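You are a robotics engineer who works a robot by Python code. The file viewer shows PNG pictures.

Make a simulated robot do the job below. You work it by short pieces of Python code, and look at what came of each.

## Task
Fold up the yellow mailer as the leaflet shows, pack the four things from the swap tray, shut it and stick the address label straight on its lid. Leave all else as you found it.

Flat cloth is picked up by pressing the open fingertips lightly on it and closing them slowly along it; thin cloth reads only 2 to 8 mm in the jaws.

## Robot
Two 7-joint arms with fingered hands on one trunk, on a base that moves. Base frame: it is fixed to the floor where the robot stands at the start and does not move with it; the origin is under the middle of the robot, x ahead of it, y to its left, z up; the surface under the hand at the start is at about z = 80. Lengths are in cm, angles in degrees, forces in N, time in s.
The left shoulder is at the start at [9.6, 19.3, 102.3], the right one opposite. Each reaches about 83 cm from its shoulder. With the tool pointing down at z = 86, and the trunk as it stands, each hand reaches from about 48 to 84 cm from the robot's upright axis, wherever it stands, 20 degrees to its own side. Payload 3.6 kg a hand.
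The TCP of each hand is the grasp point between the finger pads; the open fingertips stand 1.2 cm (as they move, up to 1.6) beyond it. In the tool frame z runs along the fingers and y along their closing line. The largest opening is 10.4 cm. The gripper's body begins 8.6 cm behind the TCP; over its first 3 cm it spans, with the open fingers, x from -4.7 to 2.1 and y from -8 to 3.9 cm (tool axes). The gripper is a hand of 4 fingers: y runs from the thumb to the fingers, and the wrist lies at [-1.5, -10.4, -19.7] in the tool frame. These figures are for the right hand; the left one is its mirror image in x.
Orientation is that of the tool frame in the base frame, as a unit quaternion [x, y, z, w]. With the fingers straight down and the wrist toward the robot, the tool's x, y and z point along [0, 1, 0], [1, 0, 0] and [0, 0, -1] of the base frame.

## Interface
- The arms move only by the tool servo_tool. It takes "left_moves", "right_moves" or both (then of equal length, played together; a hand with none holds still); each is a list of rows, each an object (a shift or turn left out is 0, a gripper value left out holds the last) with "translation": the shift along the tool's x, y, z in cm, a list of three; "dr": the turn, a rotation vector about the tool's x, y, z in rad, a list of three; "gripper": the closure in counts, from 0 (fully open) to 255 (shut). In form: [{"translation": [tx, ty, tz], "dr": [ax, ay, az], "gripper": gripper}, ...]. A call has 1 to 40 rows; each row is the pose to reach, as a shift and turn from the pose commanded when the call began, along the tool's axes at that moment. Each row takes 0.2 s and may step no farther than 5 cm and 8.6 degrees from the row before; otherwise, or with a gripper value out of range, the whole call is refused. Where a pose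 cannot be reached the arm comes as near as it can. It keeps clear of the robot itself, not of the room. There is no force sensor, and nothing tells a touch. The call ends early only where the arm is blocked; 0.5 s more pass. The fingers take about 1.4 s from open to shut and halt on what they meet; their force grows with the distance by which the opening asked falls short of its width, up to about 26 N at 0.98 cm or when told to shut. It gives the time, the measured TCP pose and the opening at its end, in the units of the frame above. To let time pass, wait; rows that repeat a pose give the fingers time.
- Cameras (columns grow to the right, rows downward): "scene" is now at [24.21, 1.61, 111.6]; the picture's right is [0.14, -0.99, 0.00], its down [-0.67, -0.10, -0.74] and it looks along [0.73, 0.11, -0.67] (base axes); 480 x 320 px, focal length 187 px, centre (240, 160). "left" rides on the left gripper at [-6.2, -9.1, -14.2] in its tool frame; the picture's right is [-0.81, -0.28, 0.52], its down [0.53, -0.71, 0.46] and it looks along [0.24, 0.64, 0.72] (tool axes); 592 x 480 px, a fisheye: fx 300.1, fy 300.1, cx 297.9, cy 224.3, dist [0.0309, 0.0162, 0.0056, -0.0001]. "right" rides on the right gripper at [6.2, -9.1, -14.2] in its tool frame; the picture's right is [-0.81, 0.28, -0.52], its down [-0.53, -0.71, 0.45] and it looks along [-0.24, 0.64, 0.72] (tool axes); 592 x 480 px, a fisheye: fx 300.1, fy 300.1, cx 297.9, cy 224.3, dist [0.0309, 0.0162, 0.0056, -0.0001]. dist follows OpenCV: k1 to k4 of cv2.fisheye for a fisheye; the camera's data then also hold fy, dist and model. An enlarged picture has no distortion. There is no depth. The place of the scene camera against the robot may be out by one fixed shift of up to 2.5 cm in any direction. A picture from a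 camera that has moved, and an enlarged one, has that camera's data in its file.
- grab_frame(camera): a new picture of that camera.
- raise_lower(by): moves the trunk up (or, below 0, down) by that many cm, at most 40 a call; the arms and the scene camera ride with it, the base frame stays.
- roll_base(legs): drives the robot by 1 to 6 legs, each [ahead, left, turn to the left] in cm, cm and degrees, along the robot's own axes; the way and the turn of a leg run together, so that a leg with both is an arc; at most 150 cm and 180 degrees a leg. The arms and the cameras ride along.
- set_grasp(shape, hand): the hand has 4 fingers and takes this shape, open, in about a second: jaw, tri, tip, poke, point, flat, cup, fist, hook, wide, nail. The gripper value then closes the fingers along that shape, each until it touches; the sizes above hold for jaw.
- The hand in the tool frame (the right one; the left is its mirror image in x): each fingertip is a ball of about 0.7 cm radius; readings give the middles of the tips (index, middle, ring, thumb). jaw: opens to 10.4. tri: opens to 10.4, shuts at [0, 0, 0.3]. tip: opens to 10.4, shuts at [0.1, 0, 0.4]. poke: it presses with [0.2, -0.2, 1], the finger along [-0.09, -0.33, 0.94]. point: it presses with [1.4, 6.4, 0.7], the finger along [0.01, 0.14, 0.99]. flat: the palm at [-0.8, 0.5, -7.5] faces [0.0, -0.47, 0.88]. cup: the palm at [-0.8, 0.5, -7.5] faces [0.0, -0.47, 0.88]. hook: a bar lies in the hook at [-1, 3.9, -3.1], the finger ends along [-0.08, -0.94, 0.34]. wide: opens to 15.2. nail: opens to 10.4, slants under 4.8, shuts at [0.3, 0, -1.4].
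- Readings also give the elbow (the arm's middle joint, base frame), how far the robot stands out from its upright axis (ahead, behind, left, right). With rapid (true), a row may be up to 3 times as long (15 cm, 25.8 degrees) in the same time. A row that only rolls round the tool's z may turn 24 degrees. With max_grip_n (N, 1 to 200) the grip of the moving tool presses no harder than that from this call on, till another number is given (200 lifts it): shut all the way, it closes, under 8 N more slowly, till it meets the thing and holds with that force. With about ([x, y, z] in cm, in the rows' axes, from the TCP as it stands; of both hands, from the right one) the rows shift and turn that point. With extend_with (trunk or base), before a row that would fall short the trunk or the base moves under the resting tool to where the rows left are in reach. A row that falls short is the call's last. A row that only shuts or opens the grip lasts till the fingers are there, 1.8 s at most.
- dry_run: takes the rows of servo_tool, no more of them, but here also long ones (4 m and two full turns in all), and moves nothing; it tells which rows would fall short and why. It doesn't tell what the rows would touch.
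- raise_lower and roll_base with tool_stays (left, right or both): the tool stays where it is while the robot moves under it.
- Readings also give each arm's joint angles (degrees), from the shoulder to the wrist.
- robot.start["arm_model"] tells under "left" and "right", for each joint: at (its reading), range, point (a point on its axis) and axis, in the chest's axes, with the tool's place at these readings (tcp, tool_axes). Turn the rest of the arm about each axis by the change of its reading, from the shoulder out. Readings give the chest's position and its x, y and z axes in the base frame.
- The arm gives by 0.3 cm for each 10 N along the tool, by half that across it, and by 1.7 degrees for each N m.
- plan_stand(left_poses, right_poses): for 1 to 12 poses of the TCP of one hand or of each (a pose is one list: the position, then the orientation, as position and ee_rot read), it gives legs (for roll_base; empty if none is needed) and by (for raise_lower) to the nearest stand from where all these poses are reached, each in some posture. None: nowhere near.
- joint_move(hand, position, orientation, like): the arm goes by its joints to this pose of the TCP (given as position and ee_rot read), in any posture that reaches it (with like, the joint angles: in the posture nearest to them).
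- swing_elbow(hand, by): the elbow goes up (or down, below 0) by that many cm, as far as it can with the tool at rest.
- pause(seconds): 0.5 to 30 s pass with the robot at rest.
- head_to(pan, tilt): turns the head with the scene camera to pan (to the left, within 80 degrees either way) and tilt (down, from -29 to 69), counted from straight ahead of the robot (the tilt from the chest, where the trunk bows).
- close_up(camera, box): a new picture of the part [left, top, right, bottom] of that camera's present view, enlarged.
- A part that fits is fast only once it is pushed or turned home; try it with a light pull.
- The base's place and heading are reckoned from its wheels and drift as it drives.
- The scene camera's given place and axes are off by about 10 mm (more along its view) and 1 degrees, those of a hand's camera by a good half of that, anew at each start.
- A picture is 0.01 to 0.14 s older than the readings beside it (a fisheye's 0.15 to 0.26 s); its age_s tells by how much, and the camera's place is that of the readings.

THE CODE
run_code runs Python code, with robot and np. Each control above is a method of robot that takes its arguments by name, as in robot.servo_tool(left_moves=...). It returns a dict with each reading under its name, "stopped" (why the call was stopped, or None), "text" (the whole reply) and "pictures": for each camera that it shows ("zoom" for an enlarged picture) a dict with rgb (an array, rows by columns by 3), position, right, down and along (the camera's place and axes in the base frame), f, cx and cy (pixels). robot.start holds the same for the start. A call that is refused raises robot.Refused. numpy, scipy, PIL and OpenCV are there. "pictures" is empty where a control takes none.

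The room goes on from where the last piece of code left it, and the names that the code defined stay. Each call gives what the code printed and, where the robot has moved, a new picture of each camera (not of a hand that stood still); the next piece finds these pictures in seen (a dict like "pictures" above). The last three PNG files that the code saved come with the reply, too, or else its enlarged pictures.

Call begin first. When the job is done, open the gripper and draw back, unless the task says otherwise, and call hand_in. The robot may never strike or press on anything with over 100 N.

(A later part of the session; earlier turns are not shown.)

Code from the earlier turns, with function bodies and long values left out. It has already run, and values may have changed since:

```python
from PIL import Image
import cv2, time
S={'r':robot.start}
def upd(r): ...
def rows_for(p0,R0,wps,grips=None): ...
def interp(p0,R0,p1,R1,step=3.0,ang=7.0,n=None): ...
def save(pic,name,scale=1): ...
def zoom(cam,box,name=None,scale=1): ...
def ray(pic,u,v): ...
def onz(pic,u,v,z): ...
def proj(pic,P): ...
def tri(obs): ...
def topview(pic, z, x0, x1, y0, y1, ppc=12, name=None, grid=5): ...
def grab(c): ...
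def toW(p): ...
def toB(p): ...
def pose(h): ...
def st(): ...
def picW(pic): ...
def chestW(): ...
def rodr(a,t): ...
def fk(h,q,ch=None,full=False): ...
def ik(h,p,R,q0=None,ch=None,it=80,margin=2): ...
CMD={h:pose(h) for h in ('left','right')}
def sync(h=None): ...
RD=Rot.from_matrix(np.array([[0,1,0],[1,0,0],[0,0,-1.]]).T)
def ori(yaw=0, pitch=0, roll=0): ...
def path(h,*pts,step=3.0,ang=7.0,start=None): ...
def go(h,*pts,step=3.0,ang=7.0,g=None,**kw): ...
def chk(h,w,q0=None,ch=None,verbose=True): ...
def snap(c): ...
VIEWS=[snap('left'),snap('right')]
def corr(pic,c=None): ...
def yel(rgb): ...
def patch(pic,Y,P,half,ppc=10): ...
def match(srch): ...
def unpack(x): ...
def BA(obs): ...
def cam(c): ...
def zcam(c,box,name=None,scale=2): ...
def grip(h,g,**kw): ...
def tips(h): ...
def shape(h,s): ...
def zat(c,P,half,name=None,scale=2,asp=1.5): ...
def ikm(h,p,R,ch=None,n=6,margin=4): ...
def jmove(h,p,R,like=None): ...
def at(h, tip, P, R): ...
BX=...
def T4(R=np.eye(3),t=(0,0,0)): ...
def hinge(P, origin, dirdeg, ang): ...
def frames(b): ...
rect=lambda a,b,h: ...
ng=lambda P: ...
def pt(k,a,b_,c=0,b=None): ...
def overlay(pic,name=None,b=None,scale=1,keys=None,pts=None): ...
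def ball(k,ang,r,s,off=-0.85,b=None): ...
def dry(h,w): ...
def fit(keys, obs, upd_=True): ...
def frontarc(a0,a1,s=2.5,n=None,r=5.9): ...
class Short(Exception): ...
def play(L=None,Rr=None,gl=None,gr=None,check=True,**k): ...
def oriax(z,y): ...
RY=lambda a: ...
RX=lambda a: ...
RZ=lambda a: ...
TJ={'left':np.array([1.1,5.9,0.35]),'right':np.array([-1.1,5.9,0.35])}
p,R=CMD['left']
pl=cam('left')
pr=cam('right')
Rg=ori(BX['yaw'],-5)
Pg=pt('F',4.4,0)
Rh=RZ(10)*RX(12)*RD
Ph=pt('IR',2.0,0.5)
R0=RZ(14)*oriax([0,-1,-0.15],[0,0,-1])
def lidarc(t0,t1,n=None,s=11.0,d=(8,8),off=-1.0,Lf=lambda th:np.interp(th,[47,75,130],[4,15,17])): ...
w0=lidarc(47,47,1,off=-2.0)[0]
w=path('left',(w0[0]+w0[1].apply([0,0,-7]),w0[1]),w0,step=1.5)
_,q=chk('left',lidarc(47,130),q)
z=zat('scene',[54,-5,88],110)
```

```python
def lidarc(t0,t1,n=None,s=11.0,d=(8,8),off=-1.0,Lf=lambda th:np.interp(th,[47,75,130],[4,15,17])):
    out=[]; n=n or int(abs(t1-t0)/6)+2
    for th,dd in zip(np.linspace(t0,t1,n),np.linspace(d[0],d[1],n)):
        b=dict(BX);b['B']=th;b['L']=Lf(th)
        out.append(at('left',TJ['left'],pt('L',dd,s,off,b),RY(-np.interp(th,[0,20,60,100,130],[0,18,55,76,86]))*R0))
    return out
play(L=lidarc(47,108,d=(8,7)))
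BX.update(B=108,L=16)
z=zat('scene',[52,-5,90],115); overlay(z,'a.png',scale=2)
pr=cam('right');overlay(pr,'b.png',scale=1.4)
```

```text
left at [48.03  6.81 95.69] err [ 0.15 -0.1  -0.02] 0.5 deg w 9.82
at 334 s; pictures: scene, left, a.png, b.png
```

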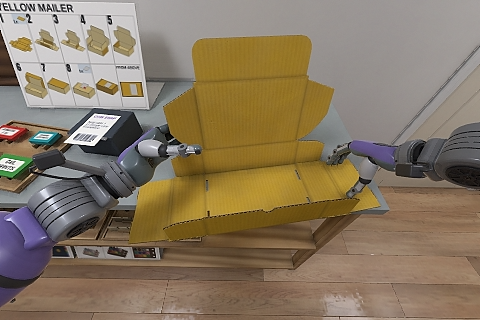

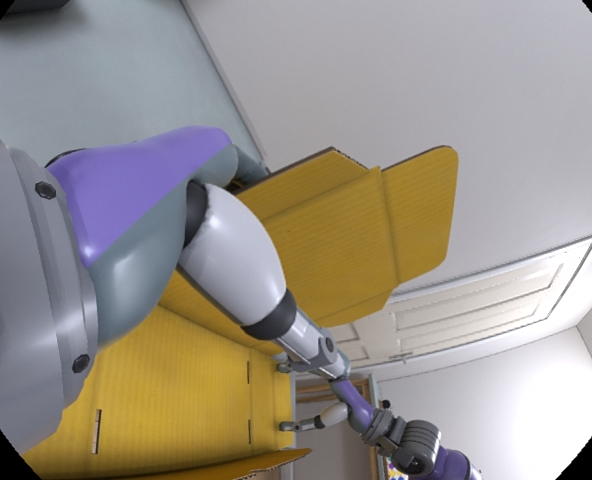

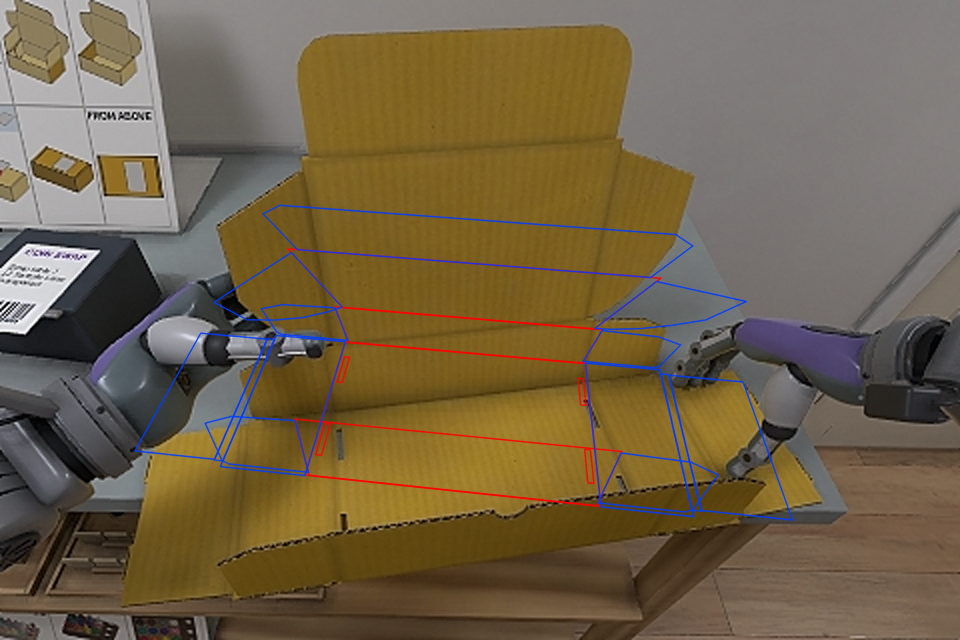

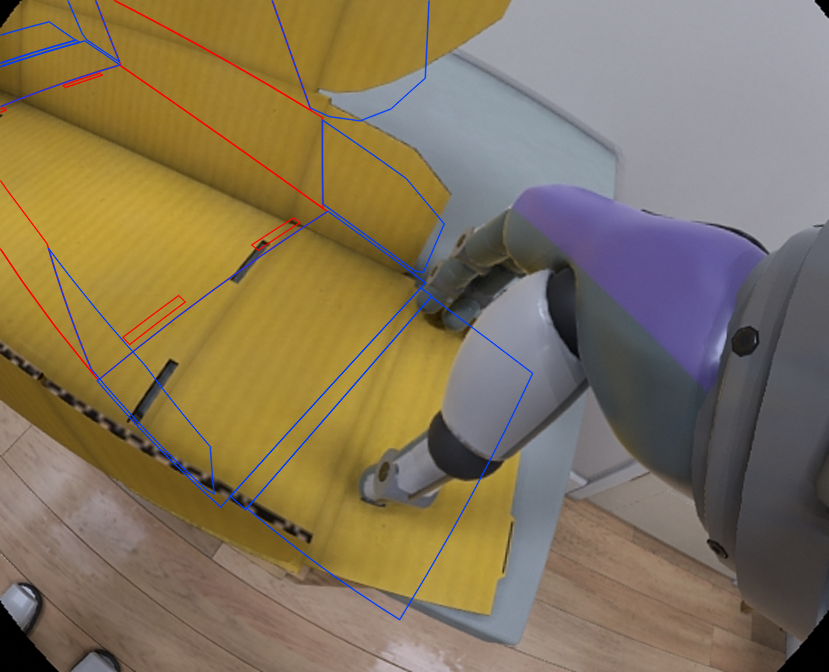

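```python
BX.update(yaw=10,x=46,B=88,L=10)
fit(['x','y','yaw','B','L'],[(z,2,'floor',4.05,11.52,340,444),(z,2,'floor',4.05,-11.52,594,414),(z,2,'IL',7.05,7.13,122,605),(z,2,'IR',7.05,-7.13,821,502),(z,2,'L',14.96,11.08,303,156),(z,2,'L',14.96,-11.08,622,138),(z,2,'L',0,-11.08,590,319),(pr,1.4,'floor',4.05,-11.52,250,260),(pr,1.4,'L',0,-11.08,317,92)])
R0=RZ(25)*oriax([0,-1,-0.15],[0,0,-1])
print(tips('left')[1],[ (w[0]+w[1].apply(TJ['left'])).round(1) for w in lidarc(BX['B'],45,3,s=12)])
w=lidarc(BX['B']-6,42,s=12.0)
play(L=path('left',w[0])+w[1:])
p,R=CMD['left']
go('left',p+R.apply([0,1.0,-4]),p+R.apply([0,1.0,-11]),quiet=True)
BX.update(B=55,L=4)
z=zat('scene',[52,-5,90],115); overlay(z,'a.png',scale=2)
```

```text
{'x': 44.54, 'y': -5.28, 'yaw': 9.48, 'B': 79.42, 'L': -1.8} res cm [0.07 0.2  0.14 0.32 0.17 0.16 0.2  0.26 0.28]
[53.53  7.02 93.33] [array([51.8,  8.1, 95.3]), array([56.9,  8.9, 93.9]), array([61.1,  9.7, 90.6])]
left at [59.22  9.58 95.48] err [ 0.24 -0.15  0.06] 0.6 deg w 9.83
at 341 s; pictures: scene, left, a.png
```

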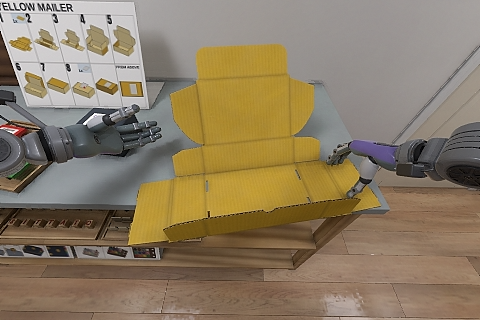

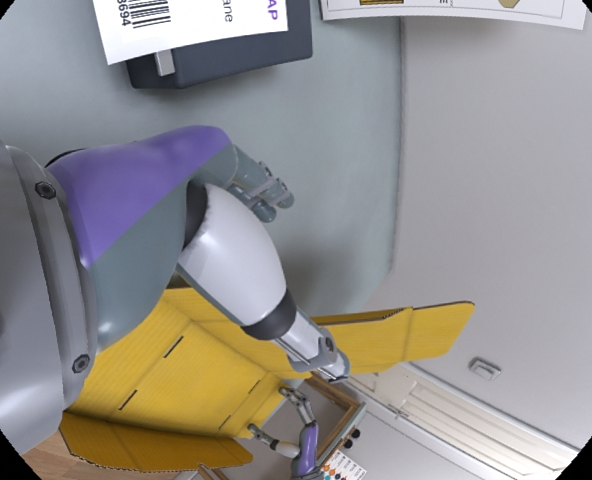

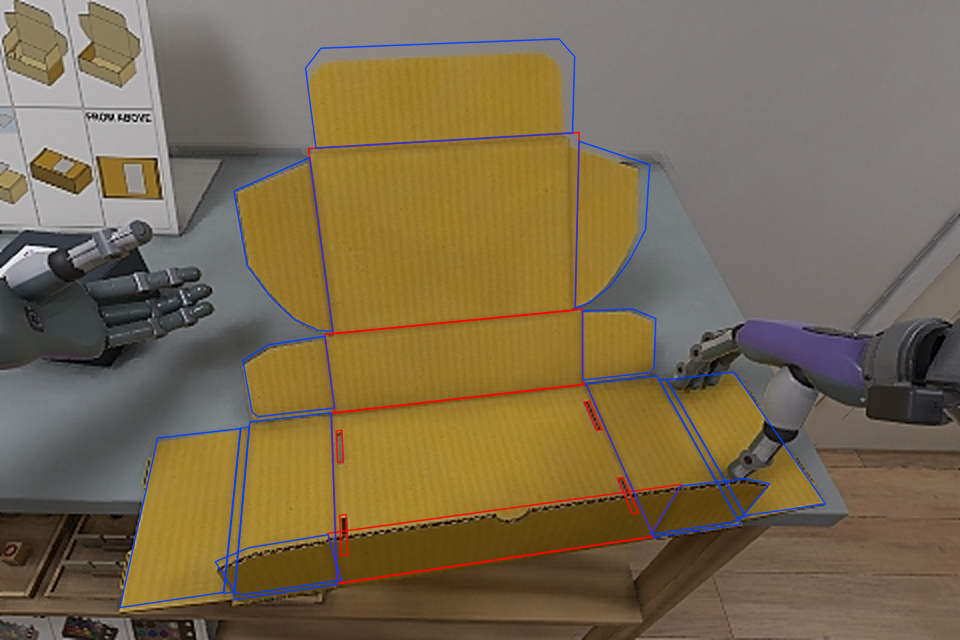

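```python
go('left',CMD['left'][0]+np.array([0,5,4]),quiet=True)
go('right',CMD['right'][0]+np.array([0,0,4]),CMD['right'][0]+np.array([0,2,12]),quiet=True)
Rg=ori(BX['yaw'],-5); Pg=pt('F',4.4,-2); print(Pg)
grip('right',120,quiet=True)
go('right',([44,-16,94],ori(15,-8)),(Pg+np.array([1,0,6.5]),ori(BX['yaw'],-10)),quiet=True)
go('right',(Pg,Rg),step=1.5)
grip('right',255,max_grip_n=26)
go('right',(np.array([41.5,-2,84.55]),ori(-2,-5)),step=0.7,ang=2)
BX.update(x=48.8,y=-4,yaw=0,B=53,L=3)
overlay(cam('right'),'a.png',scale=1.4);overlay(cam('left'),'b.png',scale=1.4)
```

```text
[36.98 -4.51 84.5 ]
right at [37.03 -4.6  84.38] err [ 0.06 -0.09 -0.12] 0.4 deg w 5.48
right at [37.02 -4.57 84.39] err [ 0.04 -0.06 -0.11] 0.4 deg w 0.08
right at [41.6  -2.03 84.56] err [ 0.1  -0.03  0.01] 0.6 deg w 0.02
at 353 s; pictures: scene, right, left, a.png, b.png
```

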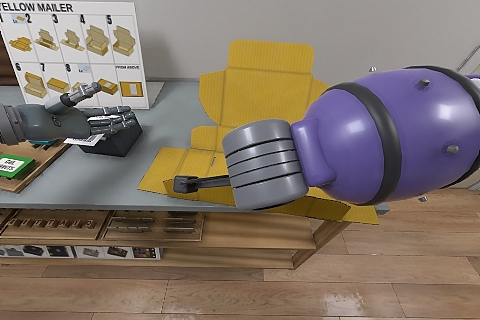

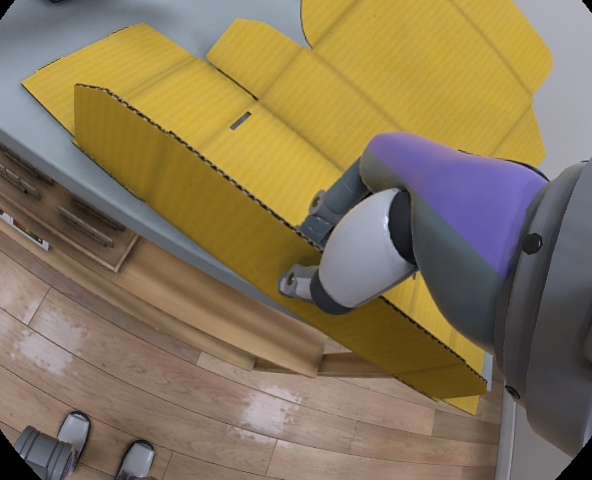

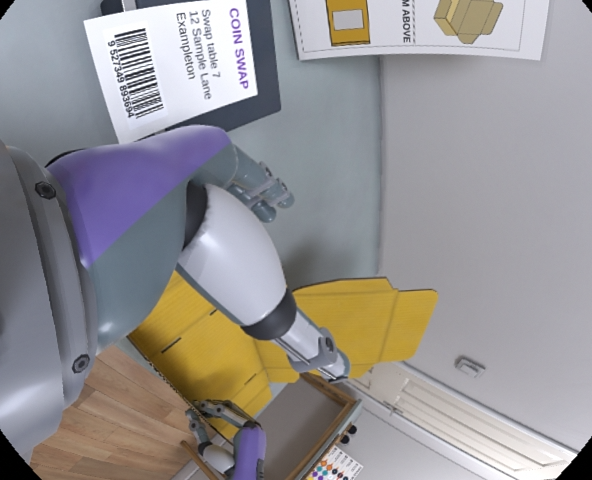

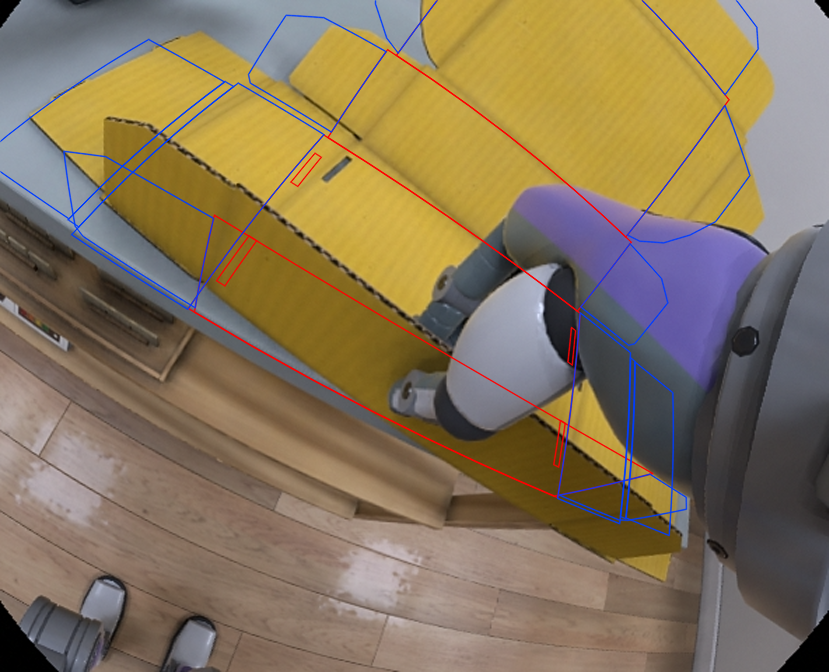

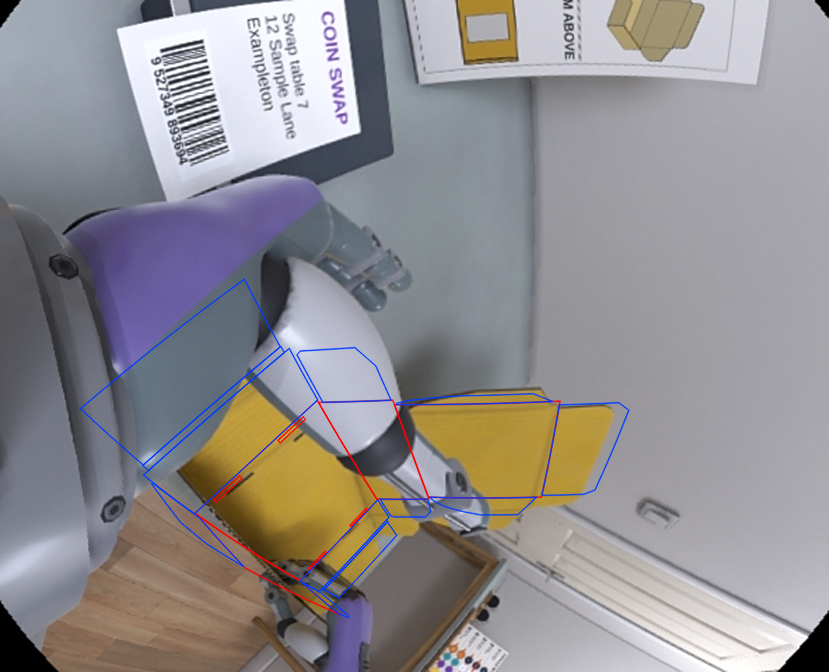

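```python
go('right',(np.array([40.7,-3.0,84.55]),ori(8,-5)),step=0.3,ang=2)
grip('right',100,quiet=True)
go('right',(np.array([42.5,-2,91]),ori(5,-5)),quiet=True)
pr=cam('right'); save(pr,'a.png',1.6)
z=zat('scene',[52,-5,90],115); save(z,'b.png',2)
```

```text
right at [40.86 -3.14 84.44] err [ 0.16 -0.14 -0.11] 0.3 deg w 0.0
at 358 s; pictures: scene, right, a.png, b.png
```

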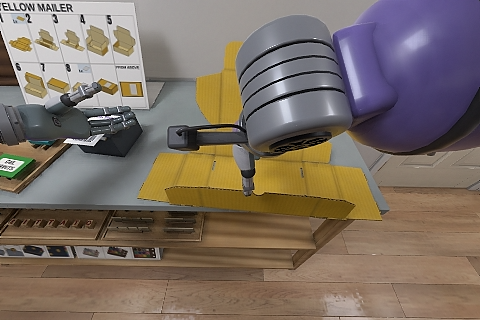

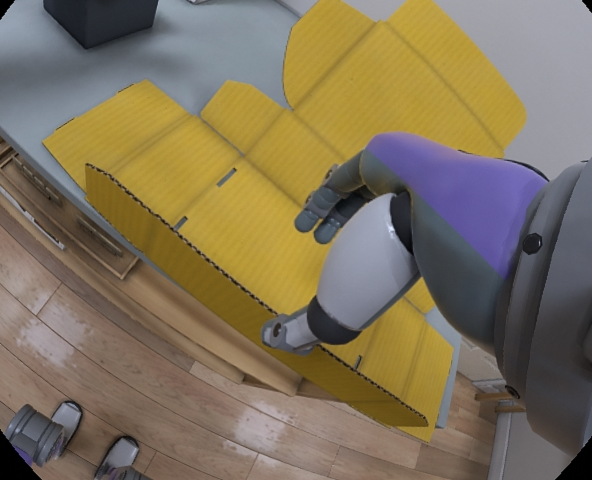

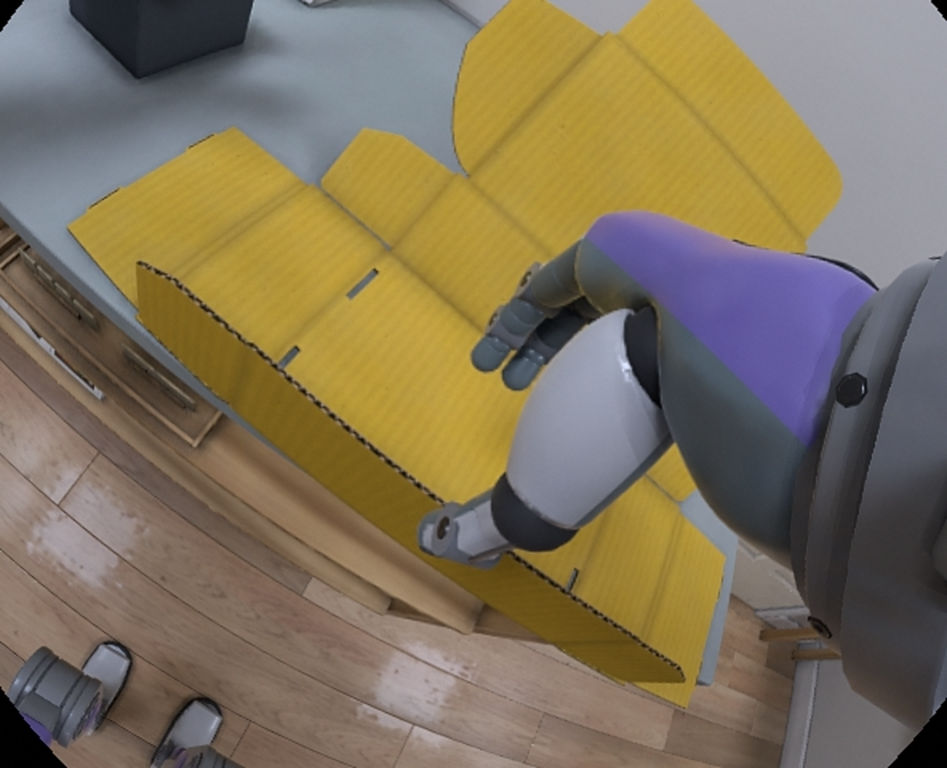

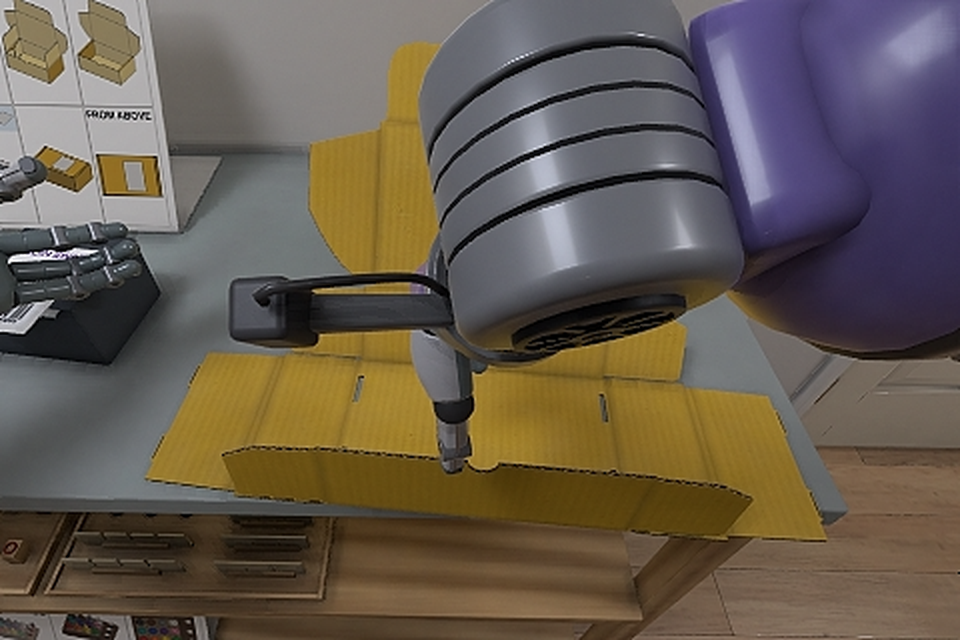

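```python
BX.update(yaw=-5)
fit(['x','y','yaw','B','L','F'],[(z,2,'floor',4.05,11.52,359,388),(z,2,'floor',4.05,-11.52,603,407),(z,2,'IL',7.05,7.13,146,477),(z,2,'IR',7.05,-7.13,826,540),(z,2,'IR',7.05,7.13,769,396),(z,2,'IL',7.05,-7.13,207,353),(z,2,'L',14.96,11.08,380,122),(pr,1.6,'floor',4.05,11.52,363,283),(pr,1.6,'L',0,11.08,468,178),(pr,1.6,'L',14.96,11.08,609,33),(pr,1.6,'eFL',7.25,5.7,138,263),(z,2,'eFL',7.25,5.7,222,455),(z,2,'eFR',7.25,-5.7,751,498)])
grip('right',108,quiet=True); grip('left',125,quiet=True)
tr=np.array(S['r']['right_fingertips']); tlj=np.array(S['r']['left_fingertips']); print(tr,tlj)
Rh=ori(BX['yaw']+3,12); Pf=pt('floor',-1.7,5.5,0.8); print(Pf,pt('floor',-7.7,5,0))
w=path('right',at('right',tr[0],Pf+np.array([0.3,0,9]),ori(0,3)),at('right',tr[0],Pf+np.array([0,0,1]),Rh),step=1.5)
play(Rr=w); print(tips('right'))
go('right',CMD['right'][0]-np.array([0,0,1.45]),step=0.5); print(tips('right'))
save(zat('left',Pf+np.array([-4,0,6]),90),'a.png',1.3)
```

```text
{'x': 47.97, 'y': -5.41, 'yaw': -4.54, 'B': 50.51, 'L': -0.44, 'F': 93.92} res cm [0.11 0.14 0.09 0.17 0.18 0.33 0.25 0.17 0.35 0.39 0.07 0.34 0.41]
[[ 0.59  3.74  0.38]
 [-1.09  3.68  0.38]
 [-2.7   3.78 -0.03]
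 [ 0.03 -3.74  0.33]] [[-0.6   3.26  0.41]
 [ 1.17  3.34  0.38]
 [ 2.78  3.36 -0.03]
 [ 0.05 -3.4   0.33]]
[46.71  0.2  80.92] [40.69  0.18 80.12]
right at [43.02 -0.61 81.44] err [ 0.06 -0.33 -0.07] 0.7 deg w 5.97
[[46.78 -0.12 81.8 ]
 [46.67 -1.8  81.8 ]
 [46.65 -3.41 82.23]
 [39.42 -0.5  80.38]]
right at [43.11 -0.51 80.57] err [ 0.15 -0.22  0.51] 0.6 deg w 6.02
[[46.85 -0.02 81.01]
 [46.76 -1.77 81.07]
 [46.71 -3.3  81.43]
 [39.53 -0.38 79.43]]
at 363 s; pictures: scene, right, left, a.png
```

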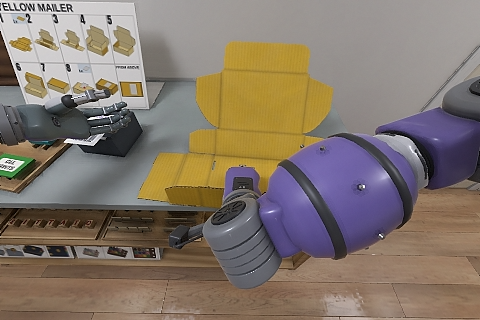

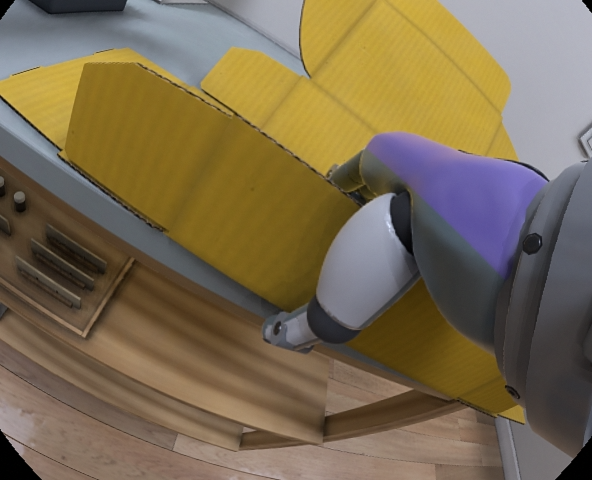

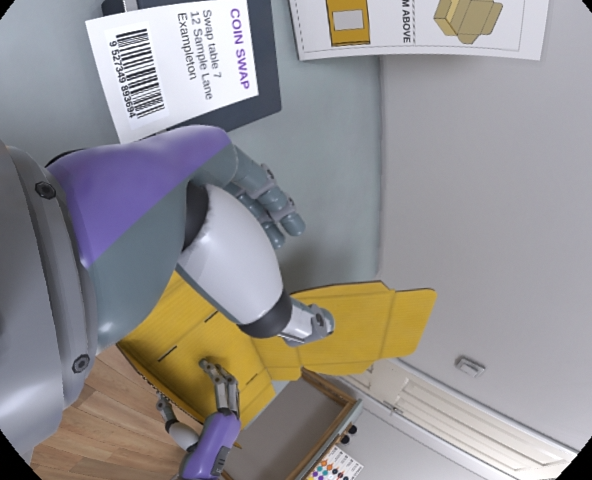

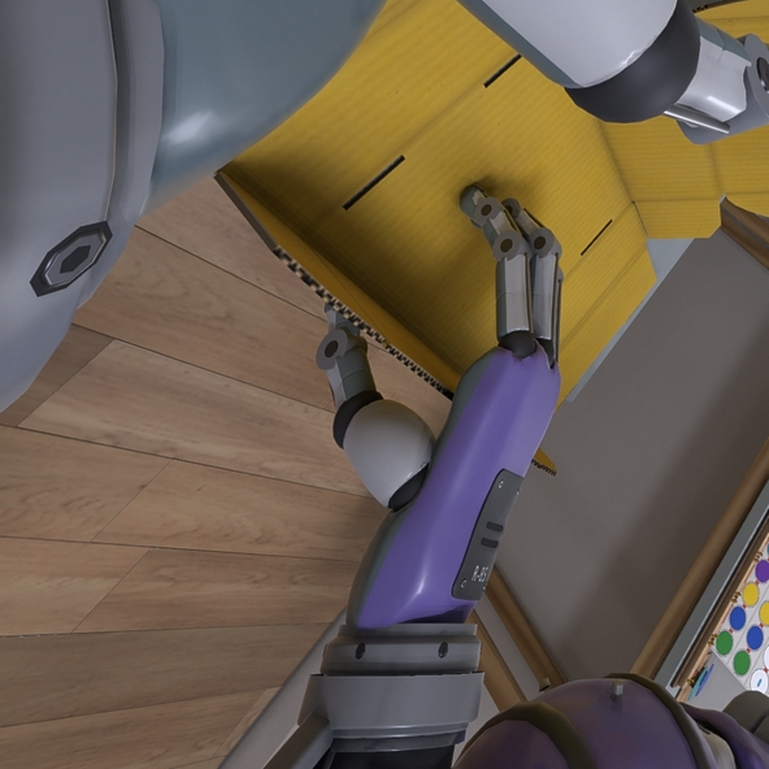

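```python
TJ['left']=tlj[1].copy()
R0=RZ(20)*oriax([0,-1,-0.12],[0,0,-1])
Lf=lambda th:np.interp(th,[50,75,130],[0,9,11])
def lidarc(t0,t1,n=None,s=10.3,d=(4.2,4.2),off=-1.0):
    out=[]; n=n or int(abs(t1-t0)/6)+2
    for th,dd in zip(np.linspace(t0,t1,n),np.linspace(d[0],d[1],n)):
        b=dict(BX);b['B']=th;b['L']=Lf(th)
        out.append(at('left',TJ['left'],pt('L',dd,s,off,b),RZ(BX['yaw'])*RY(-np.interp(th,[0,20,60,100,130],[0,18,58,88,103]))*RZ(-BX['yaw'])*R0))
    return out
w0=lidarc(50,50,1,off=-1.5)[0]
w=path('left',(w0[0]+w0[1].apply([0,0,-9]),w0[1]),w0,step=1.5)
_,q=chk('left',w); _,q=chk('left',lidarc(50,130),q); print(fk('left',q,full=True)[2][3:], lidarc(130,130,1)[0][0])
play(L=w)
play(L=lidarc(50,100))
BX.update(B=100,L=10)
z=zat('scene',[52,0,90],100); overlay(z,'a.png',scale=2)
overlay(cam('right'),'b.png',scale=1.4)
```

```text
left worst 0.01 cm 0.1 deg q [ 75.  42. -62.  89.  95. -10.  97.]
left worst 0.01 cm 0.0 deg q [ 26.   6.  -0.  90. 131. -59. -16.]
[[ 8.14 22.23 82.93]
 [17.11 22.48 79.32]
 [36.63 22.4  77.8 ]
 [39.68 18.54 80.25]] [45.71  5.57 89.4 ]
left at [63.38  4.35 91.32] err [0.16 0.17 0.33] 1.1 deg w 5.25
left at [51.65  4.99 93.22] err [ 0.21 -0.12  0.46] 1.2 deg w 5.24
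at 370 s; pictures: scene, left, a.png, b.png
```

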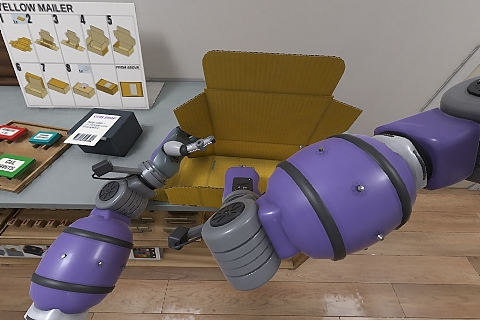

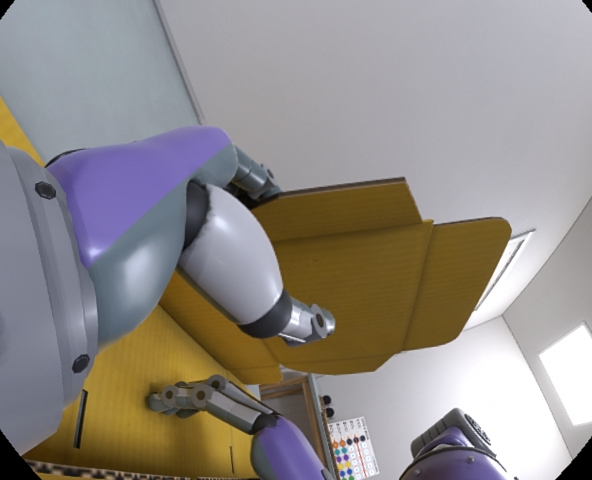

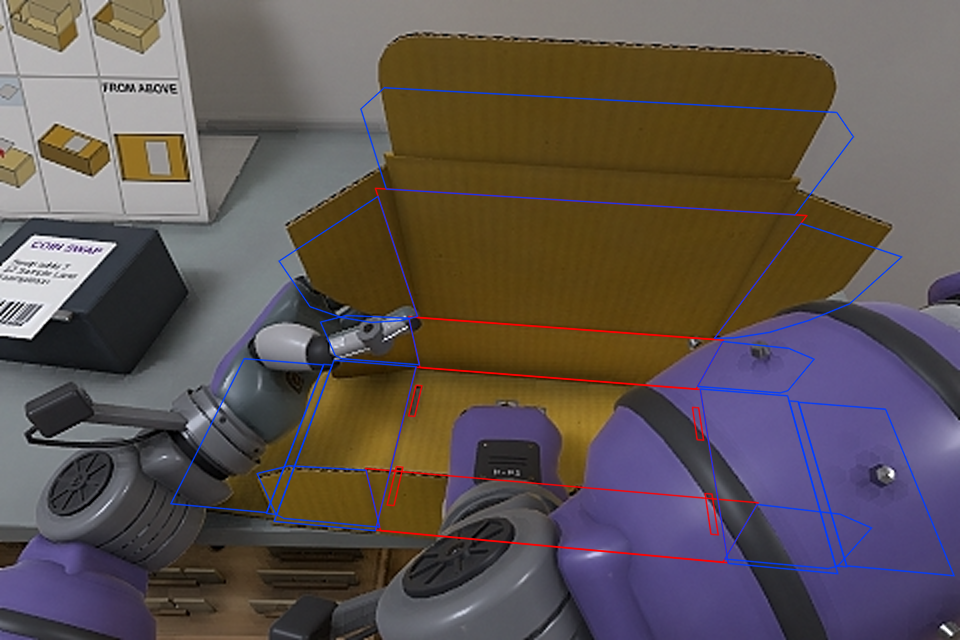

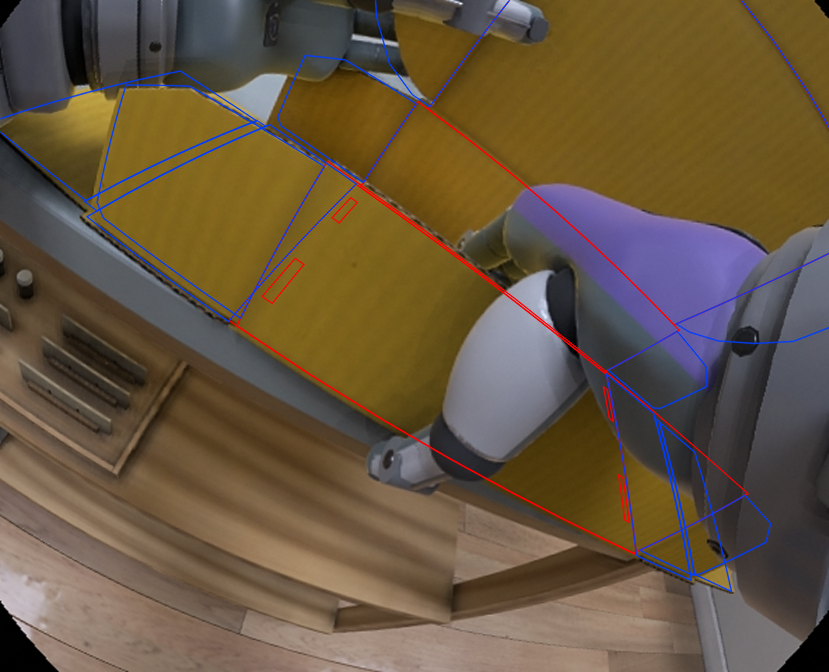

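```python
R1=RZ(8)*oriax([0,-1,-0.55],[0,0,-1])
def inplane(yaw,tilt): 
    # at lid angle 0: lid runs along +x, inner normal +z.  yaw>0 puts the wrist toward the inner side, tilt>0 toward the lid's far end
    z=np.array([-np.sin(np.radians(tilt)),-np.cos(np.radians(tilt)),0])*np.cos(np.radians(yaw))+np.array([0,0,-np.sin(np.radians(yaw))])
    return oriax(z,[0,0,-1])
print(R0.as_matrix()[:,2], CMD['left'][1].as_matrix()[:,2])
def lidarc2(t0,t1,n=None,s=11.0,d=4.2,off=-1.0,tilt=8,yaw=8):
    out=[]; n=n or int(abs(t1-t0)/5)+2
    for th in np.linspace(t0,t1,n):
        b=dict(BX);b['B']=th;b['L']=Lf(th)
        out.append(at('left',TJ['left'],pt('L',d,s,off,b),RZ(BX['yaw'])*RY(-np.interp(th,[50,100,135],[50,92,118]))*inplane(yaw,np.interp(th,[100,130],[tilt,tilt+17]))))
    return out
w=path('left',lidarc2(100,100,1)[0])+lidarc2(100,132)
q=None
for p,R in w[::3]+[w[-1]]:
    q,e,a=ik('left',p,R,q); print(p,fk('left',q,full=True)[2][[3,5]].ravel(),round(e,2))
st()
```

```text
[ 0.34 -0.93 -0.12] [ 0.06 -0.91  0.41]
[51.42  5.11 92.73] [11.41 28.38 84.45 39.81 22.97 85.9 ] 0.0
[51.38  5.1  92.63] [13.35 35.49 88.05 39.81 24.2  91.3 ] 0.01
[50.39  5.13 92.2 ] [13.26 37.66 89.52 38.65 24.16 92.81] 0.0
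[47.68  5.19 90.56] [10.1  37.84 89.11 35.35 23.84 91.18] 0.01
[45.42  5.25 88.31] [ 5.88 35.16 87.23 32.28 23.35 88.3 ] 0.01
[45.42  5.25 88.31] [ 5.88 35.16 87.23 32.28 23.35 88.3 ] 0.01
left [51.65  4.99 93.22] y [ 1.    0.03 -0.07] z [ 0.06 -0.92  0.39] w 5.24 jaw J [32.2, 14.4, -8.7, 97.7, 120.8, -37.5, 9.5] elb [11.38 26.45 83.94]
right [43.11 -0.57 80.52] y [ 0.97 -0.03  0.22] z [ 0.22 -0.01 -0.98] w 5.93 jaw J [108.9, 20.1, -116.2, 126.9, 18.5, -97.4, 118.8] elb [ 37.01 -27.44 107.12]
t 369.7 base [2.34, -24.07, 17.0] trunk [-37.5, 16.1] chest [  5.7   -0.09 115.14]
at 370 s; pictures: none, as the robot has not moved
```

```python
def lidarc2(t0,t1,n=None,s=11.0,d=4.2,off=-1.0,yaw=6):
    out=[]; n=n or int(abs(t1-t0)/5)+2
    for th in np.linspace(t0,t1,n):
        b=dict(BX);b['B']=th;b['L']=Lf(th)
        out.append(at('left',TJ['left'],pt('L',d,s,off,b),RZ(BX['yaw'])*RY(-np.interp(th,[50,100,135],[55,90,108]))*inplane(yaw,np.interp(th,[60,100,130],[0,10,25]))))
    return out
play(L=path('left',lidarc2(100,100,1)[0],ang=5)+lidarc2(100,132))
BX.update(B=130,L=8)
z=zat('scene',[50,0,90],100); overlay(z,'a.png',scale=2)
overlay(cam('right'),'b.png',scale=1.4)
```

```text
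left at [45.56  5.38 89.42] err [0.2  0.03 0.49] 0.5 deg w 5.43
at 373 s; pictures: scene, left, a.png, b.png
```

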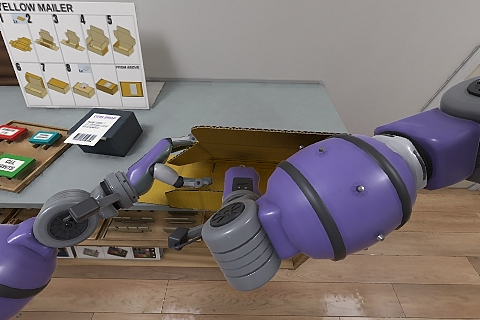

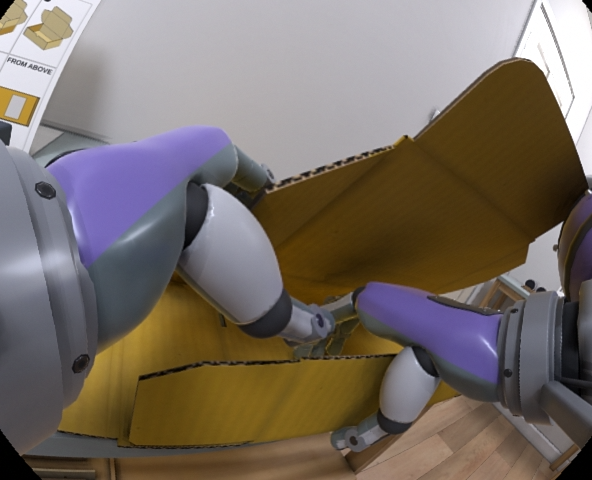

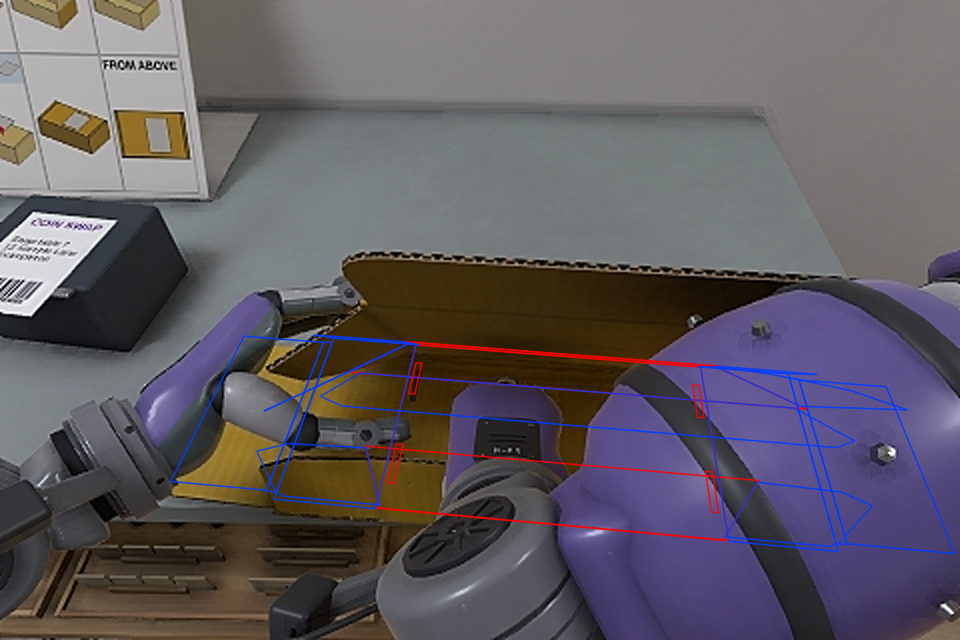

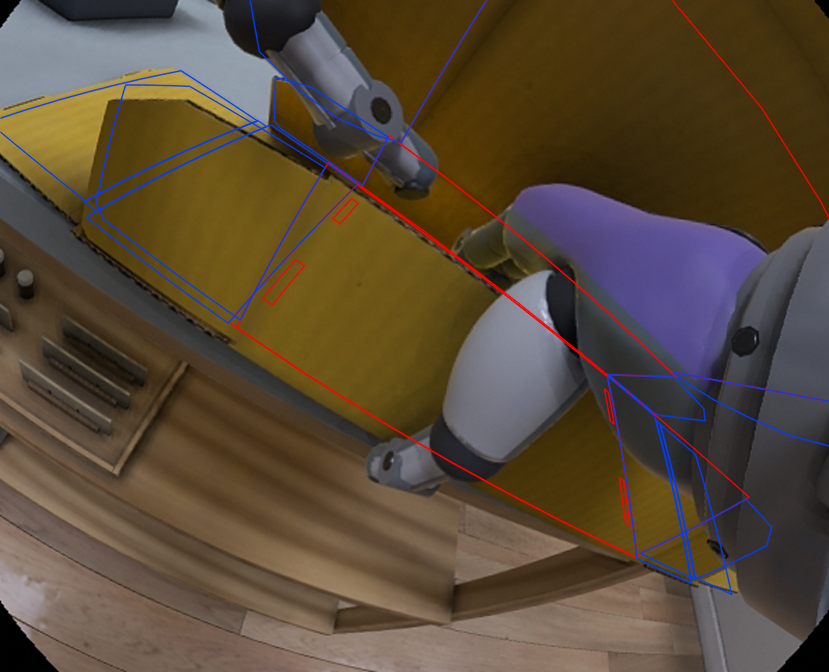

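```python
print(pose('right')[0]-CMD['right'][0])
play(L=lidarc2(132,84,off=-1.5))
p,R=CMD['left']
go('left',p+R.apply([0,0,-9]),quiet=True)
BX.update(B=88,L=0,x=47.6,yaw=-3)
z=zat('scene',[52,0,92],110); overlay(z,'a.png',scale=2)
pl=cam('left');overlay(pl,'b.png',scale=1.5)
```

```text
[ 0.18 -0.26  0.43]
left at [55.39  4.83 93.49] err [-0.06 -0.11  0.06] 0.2 deg w 5.32
at 377 s; pictures: scene, left, a.png, b.png
```

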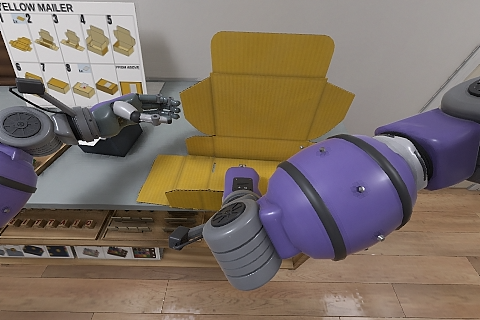

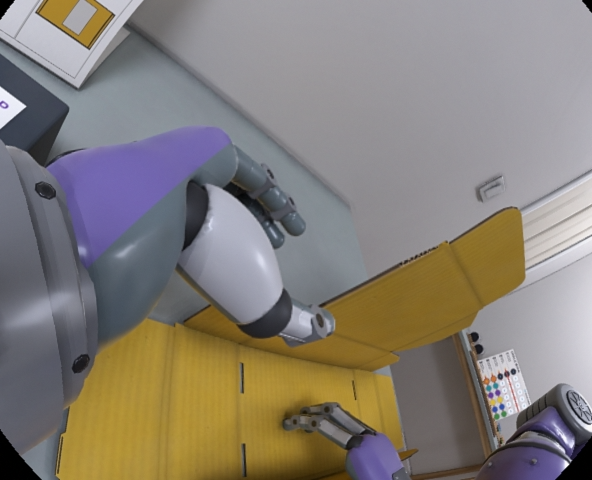

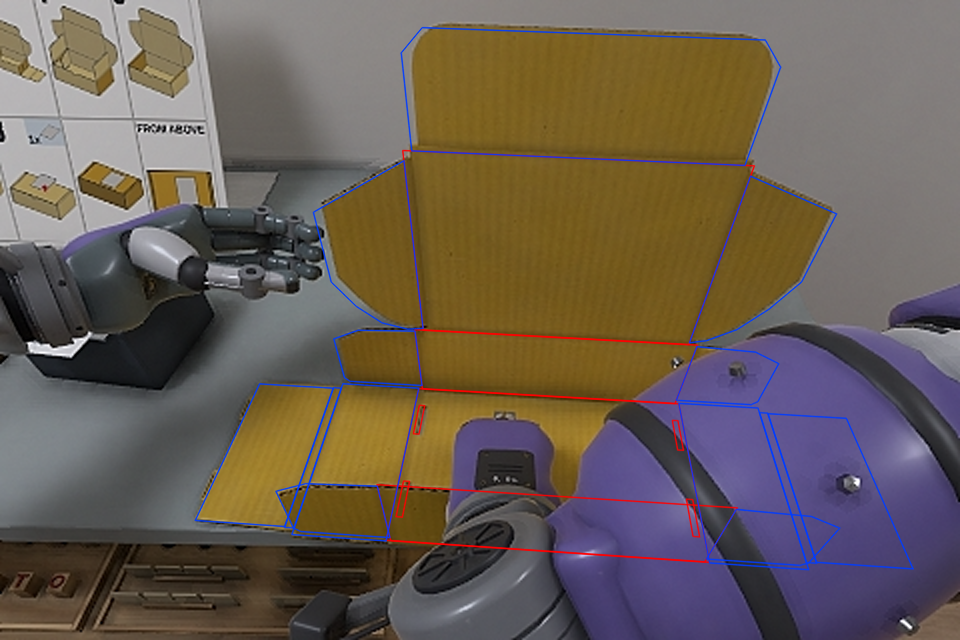

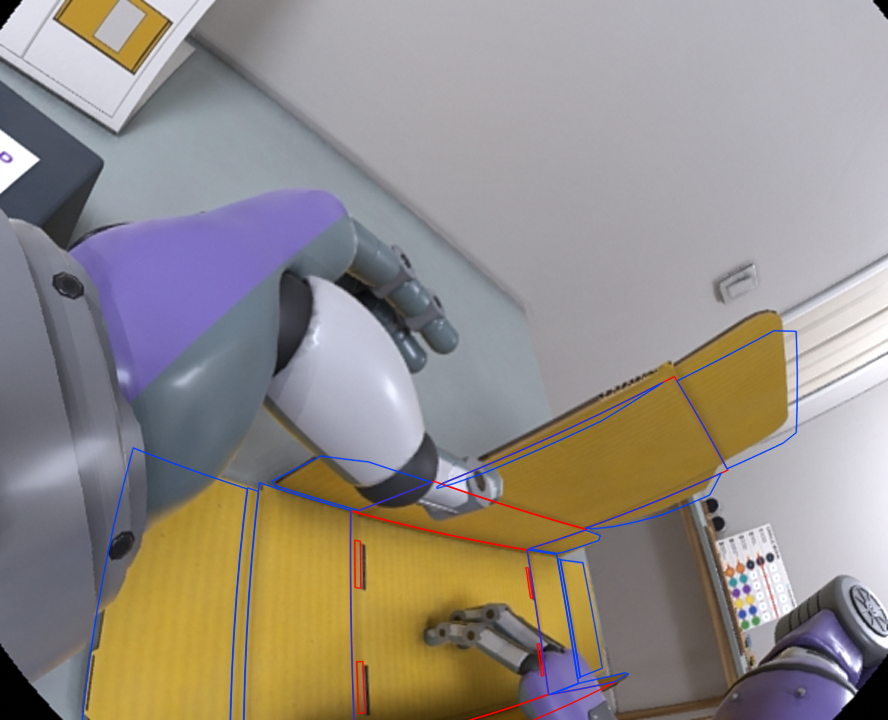

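```python
fit(['x','y','yaw','B','L','T','DL'],[(z,2,'floor',4.05,11.52,421,421),(z,2,'IL',7.05,7.13,199,522),(z,2,'IL',7.05,-7.13,261,384),(z,2,'L',14.96,11.08,408,150),(z,2,'L',14.96,-11.08,753,161),(z,2,'DR',6.35,12.1,835,211),(pl,1.5,'floor',4.05,11.52,364,567),(pl,1.5,'floor',4.05,-11.52,532,584),(pl,1.5,'L',14.96,11.08,672,363),(pl,1.5,'T',6.4,10.1,775,312),(pl,1.5,'L',0,-11.08,586,527),(z,2,'DL',6.35,-12.1,322,212),(pl,1.5,'DL',6.35,-12.1,600,397)])
vs=[corr(VIEWS[i]) for i in (8,10,11,6)]
c=np.array([62,35,85]); ims=[]
for v in vs:
    u,vv=proj(v,c)[0]; x0=int(np.clip(u-60,0,592-120)); y0=int(np.clip(vv-60,0,480-120)); print(x0,y0)
    ims.append(cv2.resize(np.asarray(v['rgb'])[y0:y0+120,x0:x0+120],None,fx=4,fy=4,interpolation=cv2.INTER_CUBIC))
Image.fromarray(np.vstack([np.hstack(ims[:2]),np.hstack(ims[2:])])).save('a.png')
```

```text
{'x': 47.4, 'y': -5.69, 'yaw': -3.04, 'B': 84.51, 'L': 1.76, 'T': -1.51, 'DL': 27.85} res cm [0.06 0.14 0.11 0.31 0.2  0.23 0.24 0.16 0.26 0.12 0.23 0.52 0.31]
135 284
137 262
168 360
92 44
at 377 s; pictures: a.png
```

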